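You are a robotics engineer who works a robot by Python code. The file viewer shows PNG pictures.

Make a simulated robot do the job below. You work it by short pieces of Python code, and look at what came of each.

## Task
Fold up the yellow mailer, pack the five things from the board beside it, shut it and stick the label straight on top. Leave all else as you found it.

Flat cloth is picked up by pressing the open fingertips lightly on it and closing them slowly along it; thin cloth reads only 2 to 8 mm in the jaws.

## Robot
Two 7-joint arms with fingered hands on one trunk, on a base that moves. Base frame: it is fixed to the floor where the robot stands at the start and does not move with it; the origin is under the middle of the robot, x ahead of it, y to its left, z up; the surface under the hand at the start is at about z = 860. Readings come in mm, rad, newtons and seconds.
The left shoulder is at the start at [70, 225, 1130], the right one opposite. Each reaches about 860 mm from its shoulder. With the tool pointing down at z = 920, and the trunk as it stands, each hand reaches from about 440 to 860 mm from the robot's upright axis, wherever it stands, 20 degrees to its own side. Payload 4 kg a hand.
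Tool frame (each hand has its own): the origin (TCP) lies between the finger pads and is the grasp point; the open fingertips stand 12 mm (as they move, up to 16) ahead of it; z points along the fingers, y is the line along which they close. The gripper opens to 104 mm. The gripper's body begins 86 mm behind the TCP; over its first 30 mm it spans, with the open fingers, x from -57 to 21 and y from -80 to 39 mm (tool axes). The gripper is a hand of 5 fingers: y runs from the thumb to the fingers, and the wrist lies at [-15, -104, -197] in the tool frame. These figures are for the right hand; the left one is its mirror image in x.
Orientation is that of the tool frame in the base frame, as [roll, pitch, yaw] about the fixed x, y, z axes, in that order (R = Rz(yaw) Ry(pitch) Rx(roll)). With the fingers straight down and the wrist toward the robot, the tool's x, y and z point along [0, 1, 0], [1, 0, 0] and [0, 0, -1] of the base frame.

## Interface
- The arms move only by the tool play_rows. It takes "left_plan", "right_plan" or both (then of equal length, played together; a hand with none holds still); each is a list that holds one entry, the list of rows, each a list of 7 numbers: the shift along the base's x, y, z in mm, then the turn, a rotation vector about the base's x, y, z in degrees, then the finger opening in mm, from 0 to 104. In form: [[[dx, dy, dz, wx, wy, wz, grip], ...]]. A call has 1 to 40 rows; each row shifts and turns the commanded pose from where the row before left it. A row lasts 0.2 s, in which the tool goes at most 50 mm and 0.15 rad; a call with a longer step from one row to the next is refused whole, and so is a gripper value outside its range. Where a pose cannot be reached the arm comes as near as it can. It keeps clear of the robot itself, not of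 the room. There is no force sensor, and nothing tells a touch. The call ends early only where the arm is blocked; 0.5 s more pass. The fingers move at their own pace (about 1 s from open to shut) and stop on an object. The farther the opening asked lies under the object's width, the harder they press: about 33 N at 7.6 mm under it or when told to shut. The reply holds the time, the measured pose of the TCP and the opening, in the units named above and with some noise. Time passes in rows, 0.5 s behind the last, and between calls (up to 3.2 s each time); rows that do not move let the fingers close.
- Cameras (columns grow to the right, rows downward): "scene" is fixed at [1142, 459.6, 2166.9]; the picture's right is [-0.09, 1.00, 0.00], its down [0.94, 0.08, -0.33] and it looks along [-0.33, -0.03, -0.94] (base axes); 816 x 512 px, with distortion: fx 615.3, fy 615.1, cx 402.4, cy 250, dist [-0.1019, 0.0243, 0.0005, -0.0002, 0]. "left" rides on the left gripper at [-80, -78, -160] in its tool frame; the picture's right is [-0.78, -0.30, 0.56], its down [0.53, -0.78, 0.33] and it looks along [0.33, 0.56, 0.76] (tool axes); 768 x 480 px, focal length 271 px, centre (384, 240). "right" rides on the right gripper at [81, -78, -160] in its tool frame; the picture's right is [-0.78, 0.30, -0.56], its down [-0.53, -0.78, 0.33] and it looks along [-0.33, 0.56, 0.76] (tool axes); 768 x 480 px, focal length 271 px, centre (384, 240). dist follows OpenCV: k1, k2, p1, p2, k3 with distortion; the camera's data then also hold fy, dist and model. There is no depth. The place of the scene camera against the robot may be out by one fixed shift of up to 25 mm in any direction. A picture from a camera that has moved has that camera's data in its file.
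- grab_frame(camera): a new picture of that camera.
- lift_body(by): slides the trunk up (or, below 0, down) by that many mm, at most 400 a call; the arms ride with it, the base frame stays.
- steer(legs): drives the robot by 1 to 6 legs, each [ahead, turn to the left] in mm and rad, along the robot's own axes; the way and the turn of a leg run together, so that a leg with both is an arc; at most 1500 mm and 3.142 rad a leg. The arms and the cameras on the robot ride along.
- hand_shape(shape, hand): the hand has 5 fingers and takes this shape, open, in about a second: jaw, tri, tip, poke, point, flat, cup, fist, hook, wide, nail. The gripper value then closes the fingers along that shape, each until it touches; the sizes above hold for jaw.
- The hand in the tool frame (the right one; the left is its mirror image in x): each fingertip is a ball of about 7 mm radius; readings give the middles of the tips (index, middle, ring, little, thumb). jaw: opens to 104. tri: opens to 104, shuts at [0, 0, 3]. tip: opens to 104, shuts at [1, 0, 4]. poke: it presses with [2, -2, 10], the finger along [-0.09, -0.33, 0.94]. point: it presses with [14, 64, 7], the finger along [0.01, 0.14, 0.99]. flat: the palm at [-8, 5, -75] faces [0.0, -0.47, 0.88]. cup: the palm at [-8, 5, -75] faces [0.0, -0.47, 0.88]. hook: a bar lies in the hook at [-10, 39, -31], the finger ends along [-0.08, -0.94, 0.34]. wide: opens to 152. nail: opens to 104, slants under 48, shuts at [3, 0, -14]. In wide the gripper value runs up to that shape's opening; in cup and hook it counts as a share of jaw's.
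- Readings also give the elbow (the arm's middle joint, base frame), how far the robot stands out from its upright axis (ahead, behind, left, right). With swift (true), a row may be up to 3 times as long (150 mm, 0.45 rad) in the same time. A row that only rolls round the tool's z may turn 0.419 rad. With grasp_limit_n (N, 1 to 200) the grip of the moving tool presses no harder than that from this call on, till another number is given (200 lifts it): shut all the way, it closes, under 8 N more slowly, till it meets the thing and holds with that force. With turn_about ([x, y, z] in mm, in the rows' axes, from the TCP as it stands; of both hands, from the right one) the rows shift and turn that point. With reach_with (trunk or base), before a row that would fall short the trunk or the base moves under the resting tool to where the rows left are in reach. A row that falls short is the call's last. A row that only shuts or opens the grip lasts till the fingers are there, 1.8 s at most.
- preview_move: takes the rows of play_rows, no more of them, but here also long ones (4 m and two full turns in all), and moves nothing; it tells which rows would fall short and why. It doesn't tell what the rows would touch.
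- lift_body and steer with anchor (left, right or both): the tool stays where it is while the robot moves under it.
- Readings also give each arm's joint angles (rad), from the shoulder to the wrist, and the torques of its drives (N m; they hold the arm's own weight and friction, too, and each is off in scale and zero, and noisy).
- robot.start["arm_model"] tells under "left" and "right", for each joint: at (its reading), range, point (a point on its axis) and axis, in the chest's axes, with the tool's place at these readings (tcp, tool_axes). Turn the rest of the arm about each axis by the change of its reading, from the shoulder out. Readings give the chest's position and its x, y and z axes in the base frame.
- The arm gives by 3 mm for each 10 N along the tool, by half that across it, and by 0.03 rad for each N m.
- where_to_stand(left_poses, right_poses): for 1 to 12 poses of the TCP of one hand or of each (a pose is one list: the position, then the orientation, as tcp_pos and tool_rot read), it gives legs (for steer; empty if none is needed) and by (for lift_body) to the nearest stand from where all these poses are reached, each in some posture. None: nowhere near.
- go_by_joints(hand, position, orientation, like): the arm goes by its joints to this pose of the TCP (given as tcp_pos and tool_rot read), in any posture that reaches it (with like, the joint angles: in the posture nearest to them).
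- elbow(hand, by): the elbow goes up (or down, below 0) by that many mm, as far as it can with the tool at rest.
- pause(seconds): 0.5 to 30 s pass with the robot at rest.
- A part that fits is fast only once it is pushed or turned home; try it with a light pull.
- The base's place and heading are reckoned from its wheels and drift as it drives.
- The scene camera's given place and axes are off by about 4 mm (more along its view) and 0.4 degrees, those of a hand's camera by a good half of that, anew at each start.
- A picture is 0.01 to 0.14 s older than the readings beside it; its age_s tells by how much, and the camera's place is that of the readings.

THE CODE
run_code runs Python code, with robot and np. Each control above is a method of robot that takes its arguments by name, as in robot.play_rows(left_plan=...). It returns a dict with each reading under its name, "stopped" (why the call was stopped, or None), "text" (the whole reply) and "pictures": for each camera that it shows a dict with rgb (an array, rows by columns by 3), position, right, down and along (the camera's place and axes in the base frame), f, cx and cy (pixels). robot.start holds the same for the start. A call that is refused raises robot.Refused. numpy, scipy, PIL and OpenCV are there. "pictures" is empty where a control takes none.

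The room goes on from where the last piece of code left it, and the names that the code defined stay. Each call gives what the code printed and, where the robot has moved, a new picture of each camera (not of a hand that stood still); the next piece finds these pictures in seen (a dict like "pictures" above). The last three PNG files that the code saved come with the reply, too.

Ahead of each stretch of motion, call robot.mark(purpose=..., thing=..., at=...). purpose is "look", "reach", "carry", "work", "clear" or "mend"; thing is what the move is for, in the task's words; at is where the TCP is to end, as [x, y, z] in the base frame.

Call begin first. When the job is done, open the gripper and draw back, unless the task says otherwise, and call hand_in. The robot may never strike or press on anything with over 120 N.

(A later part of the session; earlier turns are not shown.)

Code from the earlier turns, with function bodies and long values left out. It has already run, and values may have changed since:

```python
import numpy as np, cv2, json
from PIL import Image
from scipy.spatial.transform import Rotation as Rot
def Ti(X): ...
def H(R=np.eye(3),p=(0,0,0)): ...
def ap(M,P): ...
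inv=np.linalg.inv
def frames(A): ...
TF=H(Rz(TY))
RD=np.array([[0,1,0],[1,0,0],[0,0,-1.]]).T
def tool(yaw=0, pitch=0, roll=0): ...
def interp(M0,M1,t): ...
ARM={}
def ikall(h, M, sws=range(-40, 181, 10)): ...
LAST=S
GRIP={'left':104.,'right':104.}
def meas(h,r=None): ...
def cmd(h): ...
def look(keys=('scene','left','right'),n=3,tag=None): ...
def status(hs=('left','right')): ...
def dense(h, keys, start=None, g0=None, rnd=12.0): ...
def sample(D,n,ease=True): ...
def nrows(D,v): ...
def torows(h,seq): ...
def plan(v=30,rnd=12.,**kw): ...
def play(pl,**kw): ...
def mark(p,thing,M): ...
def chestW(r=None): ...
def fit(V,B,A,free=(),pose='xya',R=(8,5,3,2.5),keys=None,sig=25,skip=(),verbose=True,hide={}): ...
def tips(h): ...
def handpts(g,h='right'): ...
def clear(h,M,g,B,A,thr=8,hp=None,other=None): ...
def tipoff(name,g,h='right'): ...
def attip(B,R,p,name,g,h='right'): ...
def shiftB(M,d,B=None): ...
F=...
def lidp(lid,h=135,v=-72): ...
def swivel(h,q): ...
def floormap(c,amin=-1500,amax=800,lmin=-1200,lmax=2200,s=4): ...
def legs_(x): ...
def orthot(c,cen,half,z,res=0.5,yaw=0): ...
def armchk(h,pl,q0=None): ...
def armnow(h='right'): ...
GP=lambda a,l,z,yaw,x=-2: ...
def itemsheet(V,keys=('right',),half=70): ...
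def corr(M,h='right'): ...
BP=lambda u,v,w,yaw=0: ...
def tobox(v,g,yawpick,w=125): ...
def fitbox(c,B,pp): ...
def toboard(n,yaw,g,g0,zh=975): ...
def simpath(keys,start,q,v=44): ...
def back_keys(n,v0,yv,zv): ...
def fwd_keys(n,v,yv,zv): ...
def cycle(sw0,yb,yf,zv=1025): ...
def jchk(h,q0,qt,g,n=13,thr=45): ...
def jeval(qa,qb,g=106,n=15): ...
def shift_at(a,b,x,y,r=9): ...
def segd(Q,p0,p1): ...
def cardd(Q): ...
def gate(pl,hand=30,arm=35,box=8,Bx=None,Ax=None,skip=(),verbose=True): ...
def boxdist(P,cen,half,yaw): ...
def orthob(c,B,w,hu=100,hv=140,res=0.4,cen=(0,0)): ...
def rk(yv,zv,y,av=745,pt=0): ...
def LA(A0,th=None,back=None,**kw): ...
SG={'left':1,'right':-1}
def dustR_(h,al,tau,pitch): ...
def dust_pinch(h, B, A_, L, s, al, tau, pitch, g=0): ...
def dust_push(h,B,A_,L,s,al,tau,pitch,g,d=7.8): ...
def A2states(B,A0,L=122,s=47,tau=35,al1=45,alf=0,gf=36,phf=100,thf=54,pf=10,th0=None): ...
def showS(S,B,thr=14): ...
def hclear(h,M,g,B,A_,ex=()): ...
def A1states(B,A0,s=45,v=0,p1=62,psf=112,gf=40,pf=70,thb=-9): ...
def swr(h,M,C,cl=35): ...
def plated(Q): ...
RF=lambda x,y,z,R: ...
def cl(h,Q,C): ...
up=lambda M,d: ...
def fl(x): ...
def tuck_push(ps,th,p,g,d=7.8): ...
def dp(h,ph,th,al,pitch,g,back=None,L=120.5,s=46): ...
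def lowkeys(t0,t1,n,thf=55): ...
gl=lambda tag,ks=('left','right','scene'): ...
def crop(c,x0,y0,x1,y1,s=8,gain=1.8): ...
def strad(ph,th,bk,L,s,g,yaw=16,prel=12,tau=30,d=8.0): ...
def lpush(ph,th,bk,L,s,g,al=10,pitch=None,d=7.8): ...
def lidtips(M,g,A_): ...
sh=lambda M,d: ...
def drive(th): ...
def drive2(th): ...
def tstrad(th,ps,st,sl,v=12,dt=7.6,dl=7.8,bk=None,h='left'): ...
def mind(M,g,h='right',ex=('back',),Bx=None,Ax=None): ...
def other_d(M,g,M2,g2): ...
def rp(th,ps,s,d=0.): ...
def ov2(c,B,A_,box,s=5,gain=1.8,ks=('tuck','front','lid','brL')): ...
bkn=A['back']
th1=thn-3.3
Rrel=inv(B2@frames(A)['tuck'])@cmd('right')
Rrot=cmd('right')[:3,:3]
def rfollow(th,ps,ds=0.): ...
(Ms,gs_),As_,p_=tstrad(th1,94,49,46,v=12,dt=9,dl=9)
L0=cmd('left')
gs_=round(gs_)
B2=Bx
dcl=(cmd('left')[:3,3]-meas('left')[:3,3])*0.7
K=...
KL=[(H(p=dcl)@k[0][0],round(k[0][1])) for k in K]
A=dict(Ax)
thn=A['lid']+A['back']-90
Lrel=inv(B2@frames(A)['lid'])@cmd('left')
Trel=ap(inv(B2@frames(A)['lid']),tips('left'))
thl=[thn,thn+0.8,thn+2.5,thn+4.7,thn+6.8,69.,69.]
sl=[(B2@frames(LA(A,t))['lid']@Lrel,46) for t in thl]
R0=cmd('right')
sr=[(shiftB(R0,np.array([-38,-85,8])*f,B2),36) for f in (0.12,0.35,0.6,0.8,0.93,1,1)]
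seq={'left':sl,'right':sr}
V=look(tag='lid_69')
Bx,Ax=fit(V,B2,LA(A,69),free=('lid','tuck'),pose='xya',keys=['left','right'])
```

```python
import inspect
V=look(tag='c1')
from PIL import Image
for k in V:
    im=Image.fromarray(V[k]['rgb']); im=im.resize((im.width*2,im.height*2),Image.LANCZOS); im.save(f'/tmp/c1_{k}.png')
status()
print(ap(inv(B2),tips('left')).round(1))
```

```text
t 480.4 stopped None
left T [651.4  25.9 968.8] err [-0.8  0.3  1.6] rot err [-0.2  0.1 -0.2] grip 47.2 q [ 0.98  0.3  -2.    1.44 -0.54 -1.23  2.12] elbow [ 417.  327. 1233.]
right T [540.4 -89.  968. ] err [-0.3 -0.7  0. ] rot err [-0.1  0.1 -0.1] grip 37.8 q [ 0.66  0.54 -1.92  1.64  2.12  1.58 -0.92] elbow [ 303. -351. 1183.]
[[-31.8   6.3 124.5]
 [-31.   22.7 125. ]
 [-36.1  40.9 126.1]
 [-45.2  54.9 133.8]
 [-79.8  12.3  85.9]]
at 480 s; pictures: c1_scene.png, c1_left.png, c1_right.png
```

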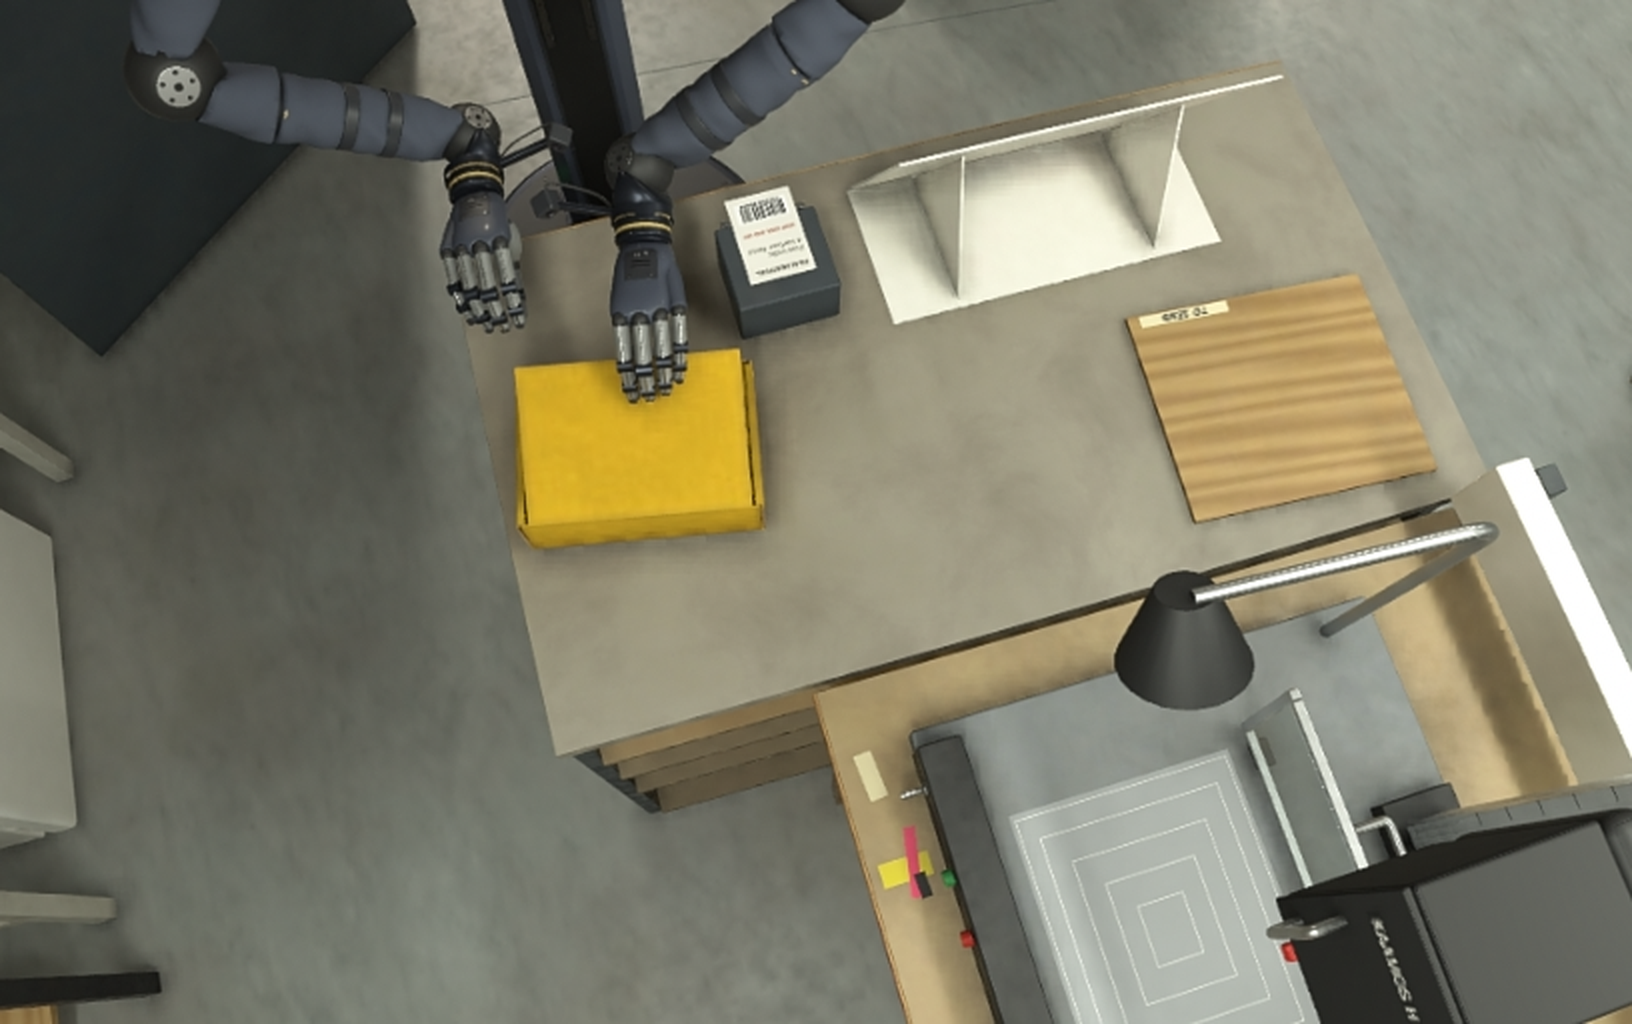

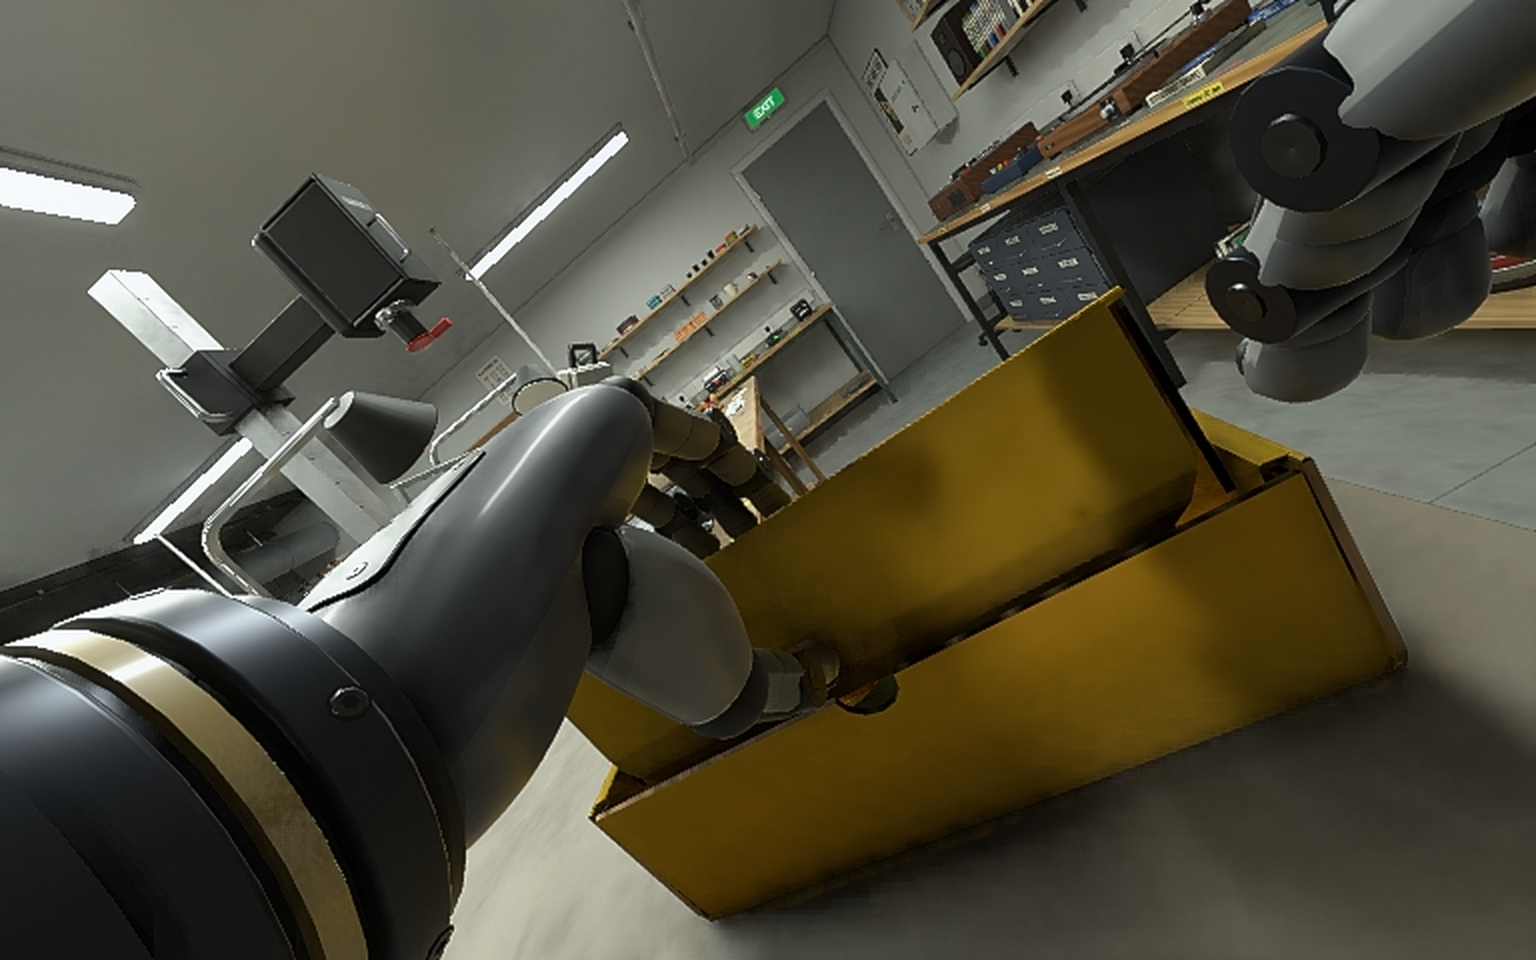

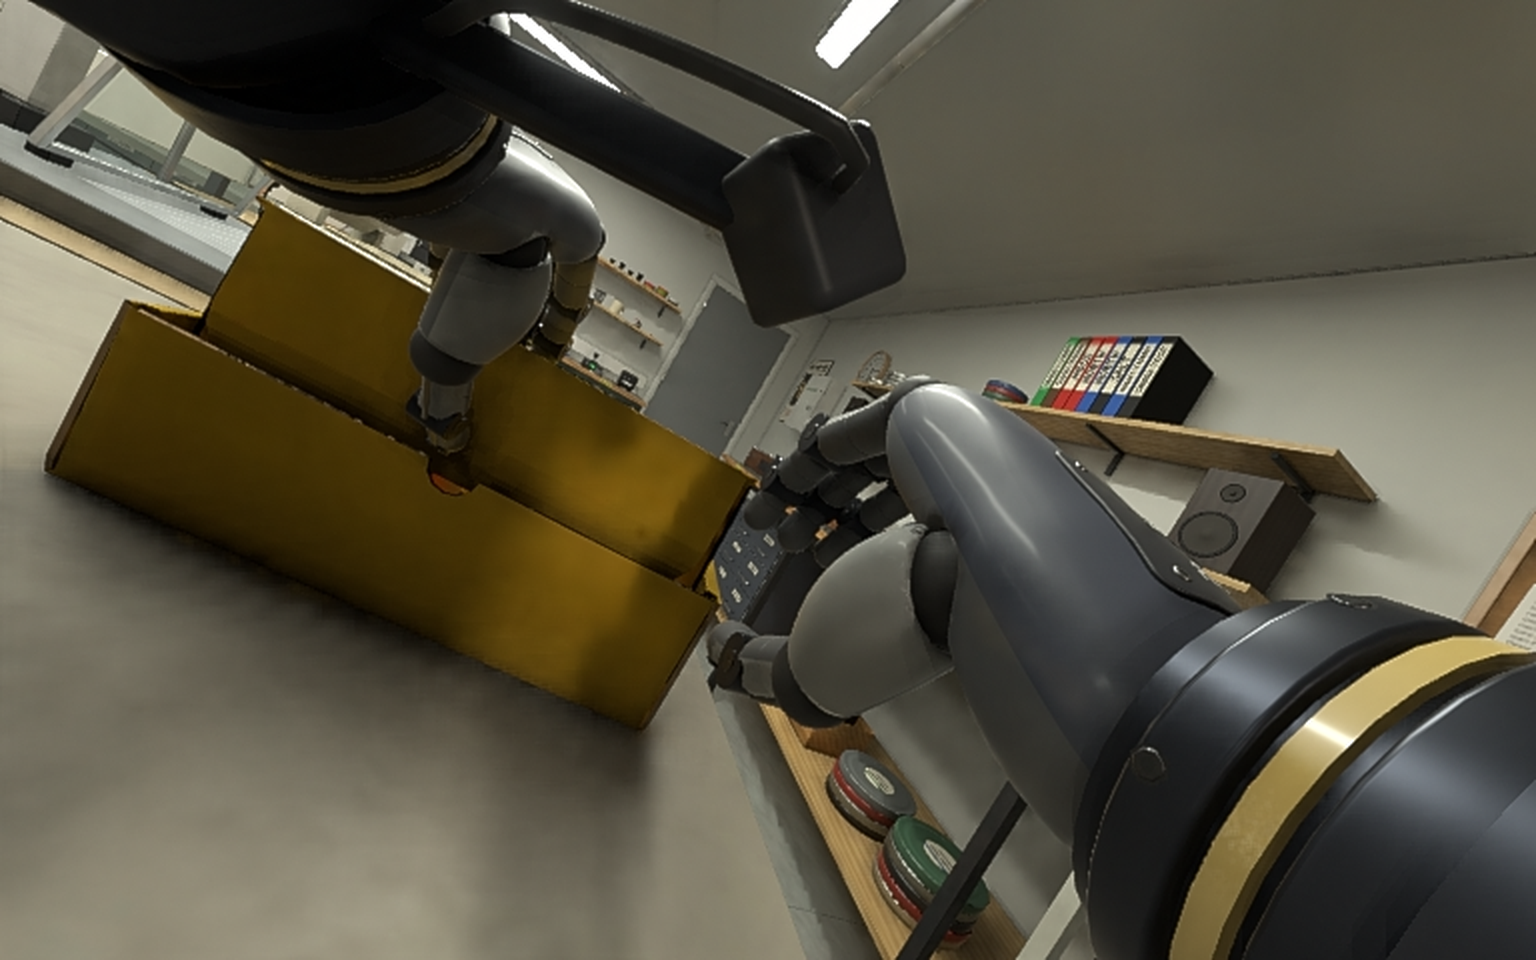

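```python
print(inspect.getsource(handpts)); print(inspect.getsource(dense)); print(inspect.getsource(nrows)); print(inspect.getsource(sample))
def lidp(th,p,g,sl=40,v=6.0,dl=7.5,h='left',B=None):
    B=B2 if B is None else B
    A_=LA(A,th,None,tuck=180-th+(0 if th>85 else -3)); F=frames(A_)
    return (attip(B,tool(0,p,0),ap(F['lid'],[324.1-sl,v,-dl]),'ix',g,h),float(g)),A_
F=frames(LA(A,69,None))
print('index cmd in lid frame',ap(inv(B2@F['lid'])@cmd('left'),tipoff('ix',46,'left')), 'meas',ap(inv(B2@F['lid']),tips('left')).round(1))
for th,p,g in [(69.5,39,46),(71,33,46),(73,26,50),(75,21,60),(78,18,72),(82,17,82),(86,17,82),(90,17,82),(91,17,82)]:
    (M,g),A_=lidp(th,p,g)
    print(th,p,g,Ti(M[:3,3]).round(1),'thumb',ap(inv(B2)@M,tipoff('th',g,'left')).round(1),'ix',ap(inv(B2)@M,tipoff('ix',g,'left')).round(1),clear('left',M,g,B2,A_,thr=25,other=('right',meas('right'),36)))
```

```text
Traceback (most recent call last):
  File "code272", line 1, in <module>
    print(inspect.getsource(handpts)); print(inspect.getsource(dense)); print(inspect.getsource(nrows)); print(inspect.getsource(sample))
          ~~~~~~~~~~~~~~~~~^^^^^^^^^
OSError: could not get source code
at 480 s; pictures: none, as the robot has not moved
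```

```python
def lidp(th,p,g,sl=40,v=6.0,dl=7.5,h='left',B=None):
    B=B2 if B is None else B
    A_=LA(A,th,None,tuck=180-th+(0 if th>85 else -3)); F=frames(A_)
    return (attip(B,tool(0,p,0),ap(F['lid'],[324.1-sl,v,-dl]),'ix',g,h),float(g)),A_
F=frames(LA(A,69,None))
print('index cmd in lid frame',ap(inv(B2@F['lid'])@cmd('left'),tipoff('ix',46,'left')), 'meas',ap(inv(B2@F['lid']),tips('left')).round(1))
for th,p,g in [(69.5,39,46),(71,33,46),(73,26,50),(75,21,60),(78,18,72),(82,17,82),(86,17,82),(90,17,82),(91,17,82)]:
    (M,g),A_=lidp(th,p,g)
    print(th,p,g,Ti(M[:3,3]).round(1),'thumb',ap(inv(B2)@M,tipoff('th',g,'left')).round(1),'ix',ap(inv(B2)@M,tipoff('ix',g,'left')).round(1),clear('left',M,g,B2,A_,thr=25,other=('right',meas('right'),36)))
Pn,Rn,Nn=handpts(0,'left')
for n in dict.fromkeys(Nn): print(n,Pn[Nn==n][[0,-1]].round(),Rn[Nn==n][[0,-1]])
print({k:LAST[k] for k in LAST if 'chest' in k or 'base' in k or 'trunk' in k})
```

```text
index cmd in lid frame [283.87435864   5.75651555  -3.9124325 ] meas [[284.2   6.3  -6.2]
 [283.6  22.7  -6.9]
 [288.7  40.9  -6.1]
 [300.   54.9 -10. ]
 [315.1  12.3  47.1]]
69.5 39 46.0 [652.5  25.5 970.1] thumb [-79.7  12.   87.1] ix [-31.7   6.  124.7] front:thT6 lid:miT-1 tuck:thT-3 OTHER:cam9
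71 33 46.0 [649.7  26.  969.8] thumb [-84.7  12.   89.3] ix [-33.    6.  121.7] front:thT7 lid:miT-1 tuck:thT1 OTHER:cam14
73 26 50.0 [645.   26.9 968.2] thumb [-93.5  12.   90. ] ix [-34.6   6.  117.6] front:thT9 lid:miT-1 tuck:thT8 OTHER:cam21
75 21 60.0 [638.3  28.1 964.9] thumb [-106.4   12.    87.5] ix [-36.1   6.  113.5] front:thT15 lid:miT-1 tuck:thT19
78 18 72.0 [630.4  29.6 958.5] thumb [-121.    12.    81.2] ix [-38.    6.  107.2] lid:miT-1
82 17 82.0 [623.5  30.9 949. ] thumb [-133.1   12.    71.2] ix [-40.    6.   98.6] lid:miT-2 OTHER:cam23
86 17 82.0 [622.1  31.1 940.4] thumb [-134.5   12.    62.5] ix [-41.5   6.   89.9] lid:miT-2 OTHER:cam18
90 17 82.0 [621.3  31.3 931.6] thumb [-135.3   12.    53.8] ix [-42.3   6.   81.2] lid:miT-2 OTHER:cam14
91 17 82.0 [621.2  31.3 929.4] thumb [-135.5   12.    51.6] ix [-42.4   6.   79. ] lid:miT-2 OTHER:cam13
ixP [[ -9.  28. -82.]
 [ -7.  21. -34.]] [9.5 9. ]
ixM [[ -7.  21. -34.]
 [ -7.  14. -13.]] [8.5 8.5]
ixT [[ -7.  14. -13.]
 [ -6.   7.   4.]] [7.5 7. ]
miP [[ 11.  30. -85.]
 [ 11.  22. -35.]] [9.5 9. ]
miM [[ 11.  22. -35.]
 [ 11.  14. -14.]] [8.5 8.5]
miT [[ 11.  14. -14.]
 [ 11.   7.   4.]] [7.5 7. ]
riP [[ 30.  28. -84.]
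 [ 28.  21. -37.]] [9.5 9. ]
riM [[ 28.  21. -37.]
 [ 28.  15. -17.]] [8.5 8.5]
riT [[ 28.  15. -17.]
 [ 27.   8.   0.]] [7.5 7. ]
liP [[ 48.  26. -82.]
 [ 45.  22. -43.]] [9.5 9. ]
liM [[ 45.  22. -43.]
 [ 43.  16. -26.]] [8.5 8.5]
liT [[ 43.  16. -26.]
 [ 42.  10. -12.]] [7.5 7. ]
thP [[ -5. -29. -95.]
 [ -6. -29. -47.]] [19. 13.]
thM [[ -6. -29. -47.]
 [ -1. -16. -18.]] [10.  9.]
thT [[ -1. -16. -18.]
 [ -0.  -8.   3.]] [8.5 7.5]
palm [[  -4.   18.  -88.]
 [  32.  -55. -128.]] [16. 22.]
wrist [[  15.  -68. -140.]
 [  15. -104. -197.]] [36. 44.]
cam [[ -82.  -82. -165.]
 [ -80.  -85. -170.]] [24.  8.]
{'trunk travel left (down, up)': [-914.0, 26.0], 'chest position': [52.2, 65.9, 1419.6], 'chest axes': [[0.9515, 0.3076, 0.0007], [-0.3076, 0.9515, 0.0001], [-0.0006, -0.0003, 1.0]]}
at 480 s; pictures: none, as the robot has not moved
```

```python
C0=chestW(); print(Ti(C0[:3,3]).round(1),Rot.from_matrix((inv(TF)@C0)[:3,:3]).as_euler('xyz',degrees=True).round(1))
print(ARM['left'][3].round(2), ARM['left'][5].min(), ARM['left'][5].max(), Ti(ap(C0,ARM['left'][1][1])).round(),Ti(ap(C0,ARM['right'][1][1])).round())
def best(h,M,C,br=None):
    s=ikall(h,inv(C)@M,range(-20,121,10))
    if br is not None: s=[x for x in s if np.sign(x[1][5])==br]
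    if not s: return 'none'
    b=max(s,key=lambda x:x[3]); return f"mg{b[3]:.2f} sw{b[0]}({min(x[0] for x in s)}..{max(x[0] for x in s)}) q{b[1].round(1)}"
Lp=lambda p:TF@H(tool(1,p,0),(446,203,933.4))
Lq=B2@H(tool(0,72,0),(-50,0,110))
for back in (0,100):
  for dz in (-150,-250,-350,-450):
    C=H(p=(0,0,dz))@C0@H(p=(-back,0,0))
    print('back',back,'dz',dz)
    print('   pick85',best('left',Lp(85),C,-1)); print('   pick75',best('left',Lp(75),C,-1)); print('   place',best('left',Lq,C,-1))
    print('   R pin',best('right',B2@H(tool(40,10,0),(40,0,86)),C,1),' | ',best('right',B2@H(tool(40,10,0),(40,0,86)),C,-1))
```

```text
[  71.1   36.3 1419.6] [ 0.  -0.  -2.1]
[[-1.15  2.97]
 [-0.4   2.57]
 [-2.57  2.57]
 [ 0.03  2.51]
 [-2.86  2.86]
 [-2.01  2.01]
 [-3.    3.  ]] 236.59994504089553 637.162392144105 [ 149.  258. 1420.] [ 133. -191. 1420.]
back 0 dz -150
   pick85 mg0.62 sw30(0..80) q[-0.4  0.6 -0.8  1.8 -2.2 -1.3  2.3]
   pick75 mg0.58 sw20(-10..80) q[-0.5  0.5 -0.6  1.9 -2.2 -1.1  2.2]
   place mg0.76 sw60(-10..120) q[ 0.6  0.4 -1.4  1.5 -1.3 -1.2  2. ]
   R pin mg0.66 sw100(10..120) q[ 1.4  0.4 -1.8  1.3 -2.2  0.5 -2.3]  |  mg0.79 sw90(-20..120) q[ 1.3  0.4 -1.6  1.3  0.9 -0.6  0.7]
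back 0 dz -250
   pick85 mg0.36 sw10(-10..80) q[-0.6  0.4 -0.4  2.2 -2.4 -0.9  2.3]
   pick75 mg0.22 sw-10(-10..80) q[-0.8  0.2 -0.3  2.3 -2.5 -0.6  2.4]
   place mg0.69 sw40(-20..120) q[ 0.5  0.3 -1.   1.8 -1.3 -0.9  1.6]
   R pin mg0.60 sw110(40..120) q[ 1.7  0.4 -2.   1.4 -1.9  0.6 -2.4]  |  mg0.83 sw90(-10..120) q[ 1.5  0.4 -1.6  1.4  1.1 -0.8  0.6]
back 0 dz -350
   pick85 none
   pick75 none
   place mg0.50 sw20(-10..120) q[ 0.4  0.1 -0.7  2.  -1.  -0.7  1. ]
   R pin mg0.48 sw120(40..120) q[ 2.   0.4 -2.1  1.4 -1.5  0.6 -2.5]  |  mg0.83 sw90(-10..120) q[ 1.7  0.4 -1.5  1.4  1.3 -0.9  0.5]
back 0 dz -450
   pick85 none
   pick75 none
   place mg0.41 sw20(-10..120) q[ 0.6  0.  -0.7  2.1 -0.7 -0.9  0.7]
   R pin mg0.31 sw100(40..120) q[ 1.9  0.4 -1.7  1.3 -1.6  0.9 -2.7]  |  mg0.79 sw90(-10..120) q[ 1.8  0.4 -1.5  1.3  1.4 -1.   0.4]
back 100 dz -150
   pick85 mg0.69 sw50(10..100) q[-0.   0.6 -0.9  1.6 -2.  -1.3  2.3]
   pick75 mg0.71 sw30(0..100) q[-0.2  0.5 -0.6  1.8 -2.1 -0.9  2.2]
   place mg0.64 sw70(0..120) q[ 0.8  0.2 -1.5  1.2 -1.3 -1.1  2.2]
   R pin mg0.21 sw20(0..120) q[ 1.1 -0.1 -0.4  0.5 -2.5  0.8  2.8]  |  mg0.46 sw90(-20..120) q[ 1.3  0.1 -1.6  0.5  1.6 -0.5 -0.1]
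back 100 dz -250
   pick85 mg0.51 sw20(0..100) q[-0.3  0.4 -0.4  2.  -2.3 -0.8  2.3]
   pick75 mg0.37 sw0(0..100) q[-0.4  0.1 -0.2  2.1 -2.4 -0.4  2.3]
   place mg0.74 sw80(-10..120) q[ 1.1  0.3 -1.6  1.5 -0.9 -1.2  2. ]
   R pin mg0.13 sw10(10..30) q[ 1.1 -0.1 -0.2  0.7 -2.7  1.1  2.8]  |  mg0.55 sw90(-20..120) q[ 1.5  0.1 -1.6  0.7  1.5 -0.7  0.1]
back 100 dz -350
   pick85 mg0.21 sw0(-20..100) q[-0.4  0.1 -0.2  2.3 -2.3 -0.3  2.2]
   pick75 mg0.09 sw-20(-20..100) q[-0.4 -0.2 -0.1  2.4  0.7 -0.1 -0.9]
   place mg0.80 sw80(-10..120) q[ 1.2  0.4 -1.5  1.7 -0.7 -1.2  1.8]
   R pin mg0.12 sw10(10..20) q[ 1.3 -0.1 -0.2  0.7 -2.7  1.2  2.9]  |  mg0.55 sw90(-20..120) q[ 1.7  0.1 -1.6  0.7  1.6 -0.8  0. ]
back 100 dz -450
   pick85 none
   pick75 none
   place mg0.77 sw70(0..120) q[ 1.2  0.4 -1.3  1.7 -0.5 -1.1  1.5]
   R pin mg0.13 sw10(10..30) q[ 1.6 -0.2 -0.2  0.5 -2.7  1.3  2.9]  |  mg0.45 sw90(-20..120) q[ 1.8  0.  -1.5  0.5  1.7 -1.  -0.1]
at 480 s; pictures: none, as the robot has not moved
```

```python
keys=[lidp(*k)[0] for k in [(71.5,34,46),(73.5,27,50),(75.5,22,59),(78,19,70),(82,18,78)]]
MR=TF@H(tool(0,45,0),(540,-135,1000)); print(Rot.from_matrix((inv(TF)@cmd('right'))[:3,:3]@RD.T).as_euler('xyz',degrees=True).round(1))
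MR=H(p=TF[:3,:3]@np.array([0,-40,25.]))@cmd('right')
pl=plan(v=8,rnd=4,left=keys,right=[(MR,36)])
print(len(pl['left']))
for i,(M,g) in enumerate(pl['left']):
    ix=ap(inv(B2)@M,tipoff('ix',g,'left')); th=ap(inv(B2)@M,tipoff('th',g,'left'))
    print(i,round(g,1),ix.round(1),th.round(1),clear('left',M,g,B2,LA(A,89,None,tuck=90),thr=25,other=('right',*pl['right'][i])))
print(gate(pl,box=-50,Bx=B2))
```

```text
[  8.  -53.   -8.5]
14
0 46.0 [-32.5   5.8 122.1] [-80.4  11.8  84.4] front:thT4 lid:thT-1 tuck:thT0 OTHER:cam9
1 46.0 [-32.7   5.9 121.7] [-81.7  11.9  85.3] front:thT4 lid:thT-0 tuck:thT1 OTHER:cam12
2 46.0 [-33.1   5.9 121.1] [-83.2  11.9  86.4] front:thT5 lid:thT1 tuck:thT2 OTHER:cam16
3 46.1 [-33.5   6.  120.4] [-84.9  12.   87.3] front:thT5 lid:thT2 tuck:thT3 OTHER:cam20
4 47.2 [-33.9   6.  119.5] [-87.2  12.   87.5] front:thT6 lid:thT3 tuck:thT4 OTHER:cam24
5 48.3 [-34.3   6.  118.4] [-89.5  12.   87.6] front:thT6 lid:thT5 tuck:thT5
6 49.3 [-34.7   6.  117.3] [-91.9  12.   87.8] front:thT6 lid:thT6 tuck:thT6
7 51.2 [-35.3   6.  116. ] [-95.1  12.   87.5] front:thT7 lid:thT9 tuck:thT8
8 54.7 [-35.7   6.  114.5] [-99.6  12.   86.6] front:thT9 lid:thT12 tuck:thT11
9 58.1 [-36.5   6.  112.6] [-104.4   12.    85.6] front:thT12 lid:thT16 tuck:thT15
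10 64.2 [-37.2   6.  109.9] [-111.7   12.    83. ] front:thT18 lid:thT22 tuck:thT21
11 71.0 [-38.2   6.  105.8] [-119.9   12.    78.7] front:thT25 lid:miT21
12 75.5 [-39.4   6.  101.3] [-125.6   12.    73.8] lid:miT16
13 78.0 [-40.    6.   98.6] [-128.8   12.    70.8] lid:miT14
left arm-card 119 hand-card 208 disp 88 box (-9, 'tuck:ixP') ikerr 0.0 sw 94 q [ 1.08  0.33 -1.96  1.54 -0.05 -1.08  1.88]
right arm-card 406 hand-card 323 disp 163 box (51, 'tuck:miT') ikerr 0.0 sw 90 q [ 0.7   0.67 -1.93  1.76  2.11  1.56 -0.91]
True
at 480 s; pictures: scene
```

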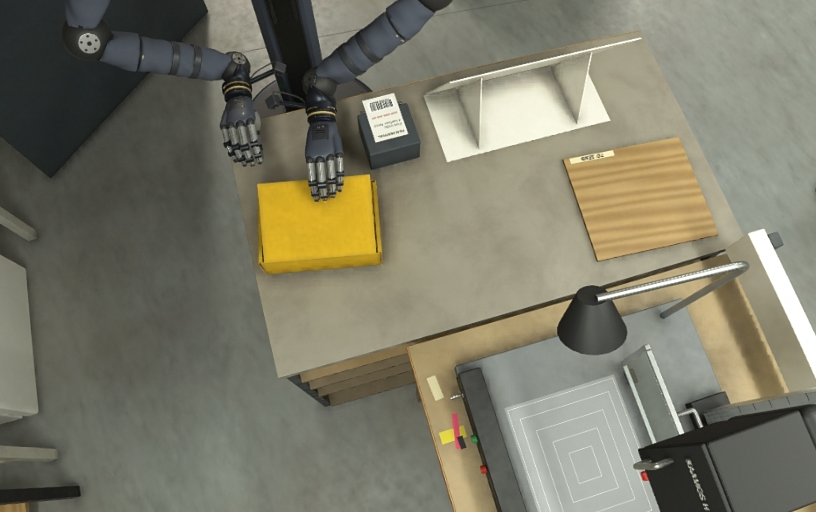

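```python
mark('work','lid of the yellow mailer',keys[-1][0])
r=play(pl); status(); print(ap(inv(B2),tips('left')).round(1))
V=look(tag='c2')
def sv(V,tag,s=2):
    for k in V:
        im=Image.fromarray(V[k]['rgb']); im=im.resize((im.width*s,im.height*s),Image.LANCZOS); im.save(f'/tmp/{tag}_{k}.png')
Bx,Ax=fit(V,B2,LA(A,82,None,tuck=96),free=('lid','front'))
```

```text
t 483.7 stopped None
left T [625.5  30.5 949. ] err [-0.1  0.   0.1] rot err [ 0.3 -0.6  0.1] grip 82.2 q [ 1.08  0.33 -1.97  1.55 -0.07 -1.09  1.88] elbow [ 430.  339. 1264.]
right T [ 542.  -129.5  992.4] err [ 1.4 -0.6 -0.6] rot err [-0.1  0.1  0. ] grip 37.8 q [ 0.7   0.68 -1.91  1.76  2.11  1.55 -0.92] elbow [ 294. -391. 1209.]
[[ -36.5    5.2  100.6]
 [ -35.7   22.7  100.7]
 [ -40.9   38.9  102.5]
 [ -45.7   53.9  116.8]
 [-128.4   12.8   70. ]]
box [710.6   3.8 861.2] rpy [  0.    0.  -10.1] {'lid': '79.2±0.2', 'front': '83.1±0.4'} n [('scene', 408), ('left', 166), ('right', 164)] med 0.75
at 484 s; pictures: scene, right, left
```

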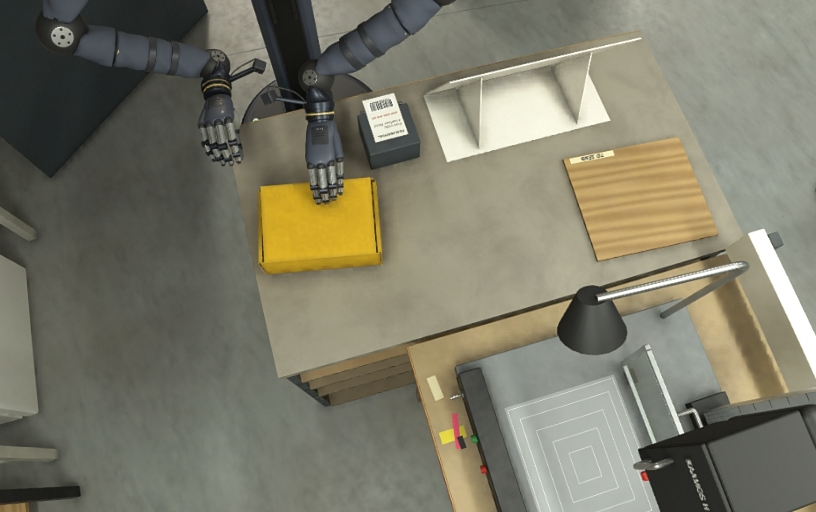

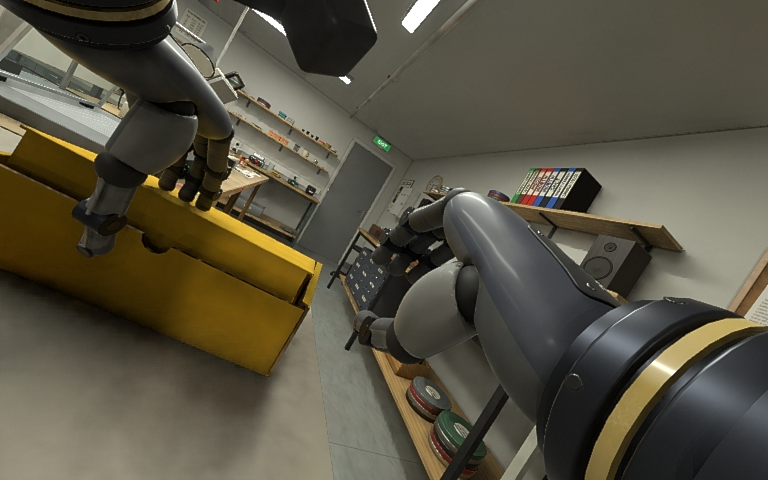

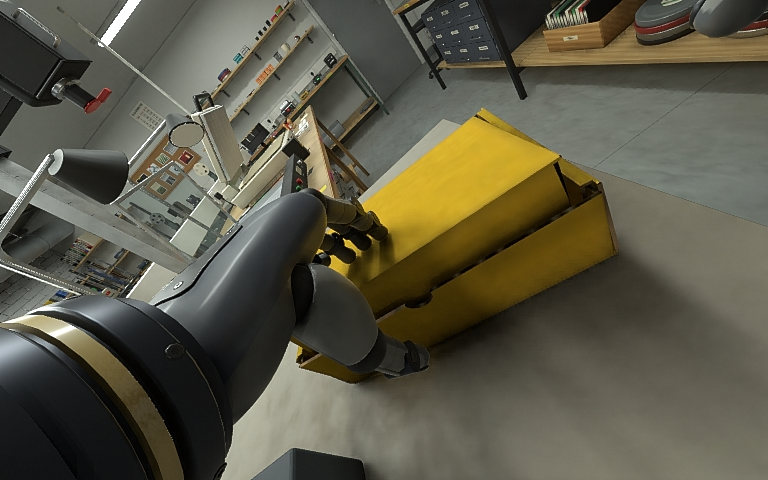

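```python
Image.fromarray(crop(V['left'],280,90,640,400,s=4,gain=1.7)).save('/tmp/a.png')
Image.fromarray(crop(V['right'],0,100,340,390,s=4,gain=1.7)).save('/tmp/b.png')
Bx,Ax=fit(V,Bx,Ax,free=('lid','front','back'),keys=['left','right'])
Image.fromarray(ov2(V['left'],Bx,Ax,(280,90,640,400),s=4,ks=('tuck','front','lid','brR','outR'))).save('/tmp/c.png')
print(LAST['left_joint torques'] if 'left_joint torques' in LAST else [k for k in LAST])
```

```text
box [708.4   4.2 861.2] rpy [  0.   0. -10.] {'lid': '79.4±0.5', 'front': '87.2±0.6', 'back': '90.5±0.4'} n [('left', 168), ('right', 175)] med 0.96
[14.21, -0.65, 5.34, 3.08, 0.01, 0.09, 0.13]
at 484 s; pictures: a.png, b.png, c.png
```

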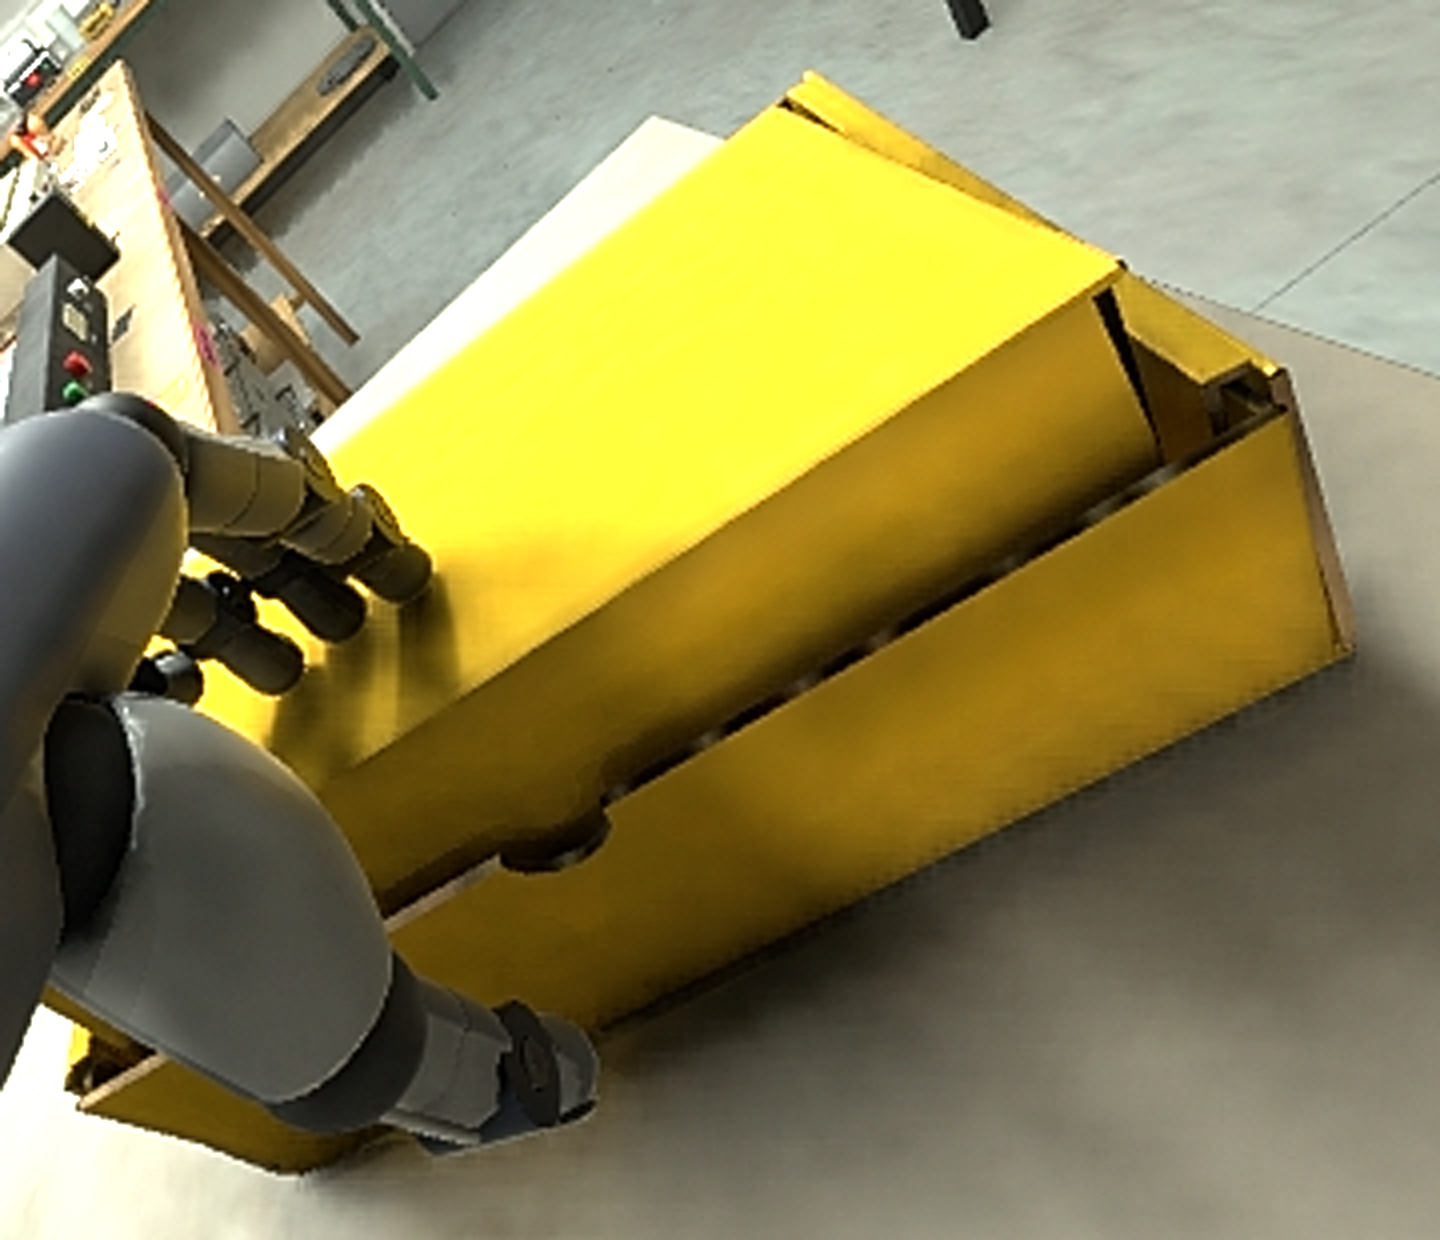

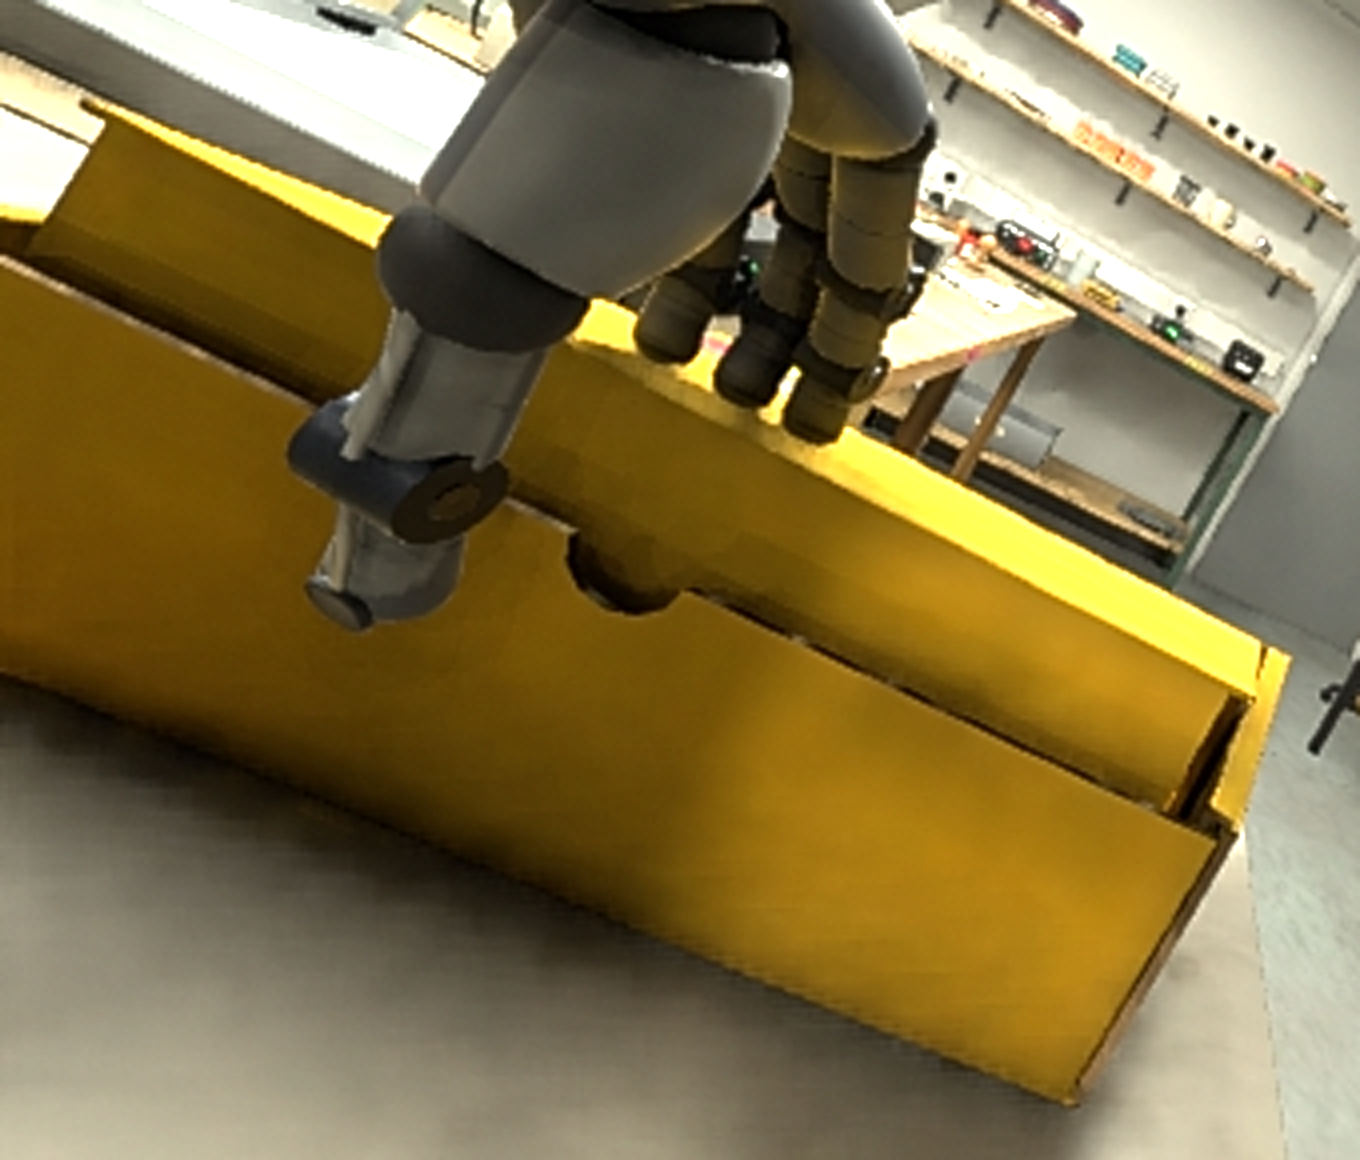

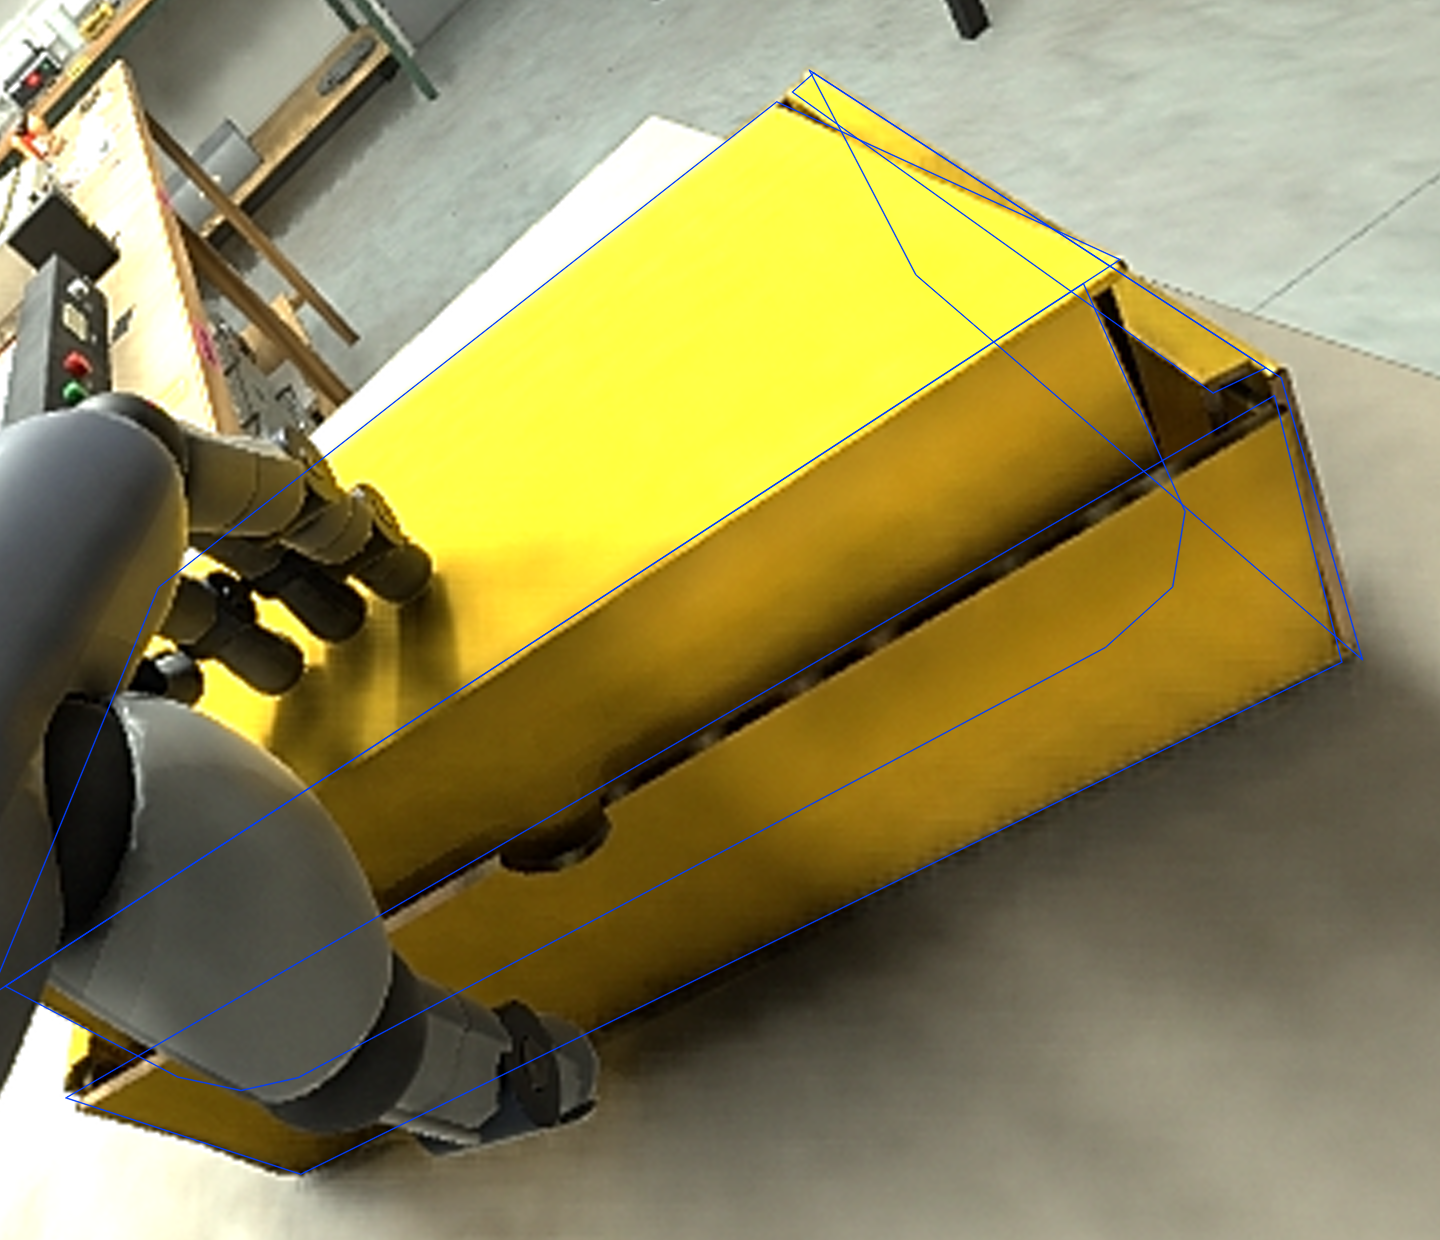

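```python
M0=cmd('left'); g0=GRIP['left']
keys=[(shiftB(M0,(-1.2,0,-10),B2),g0),(shiftB(M0,(-1.7,0,-20),B2),g0)]
pl=plan(v=5,rnd=3,left=keys); print(len(pl['left']))
mark('work','lid of the yellow mailer',keys[-1][0])
r=play(pl); status(('left',)); print(ap(inv(B2),tips('left')).round(1), LAST['left_joint torques'])
V=look(tag='c3')
Bx,Ax=fit(V,Bx,LA(A,90,None,tuck=90,front=86),free=('lid','front','back'),keys=['left','right'])
Image.fromarray(crop(V['left'],280,70,660,400,s=4,gain=1.5)).save('/tmp/a.png')
Image.fromarray(crop(V['right'],0,100,340,390,s=4,gain=1.7)).save('/tmp/b.png')
```

```text
7
t 485.4 stopped None
left T [623.8  31.2 930.4] err [-0.2  0.4  1.5] rot err [ 0.4 -0.2  0.1] grip 78.7 q [ 1.05  0.31 -1.97  1.5  -0.09 -1.07  1.9 ] elbow [ 427.  333. 1252.]
[[ -41.6    6.6   80.1]
 [ -42.    23.3   79.8]
 [ -42.5   39.2   83.7]
 [ -47.3   54.2   98. ]
 [-130.3   13.2   51.6]] [13.98, -1.61, 6.35, 3.02, -0.47, 0.15, 0.21]
box [708.5   3.5 861.2] rpy [ 0.   0.  -9.9] {'lid': '179.3±6.4', 'front': '87.3±0.6', 'back': '87.9±0.4'} n [('left', 157), ('right', 155)] med 0.5
at 485 s; pictures: scene, left, a.png, b.png
```

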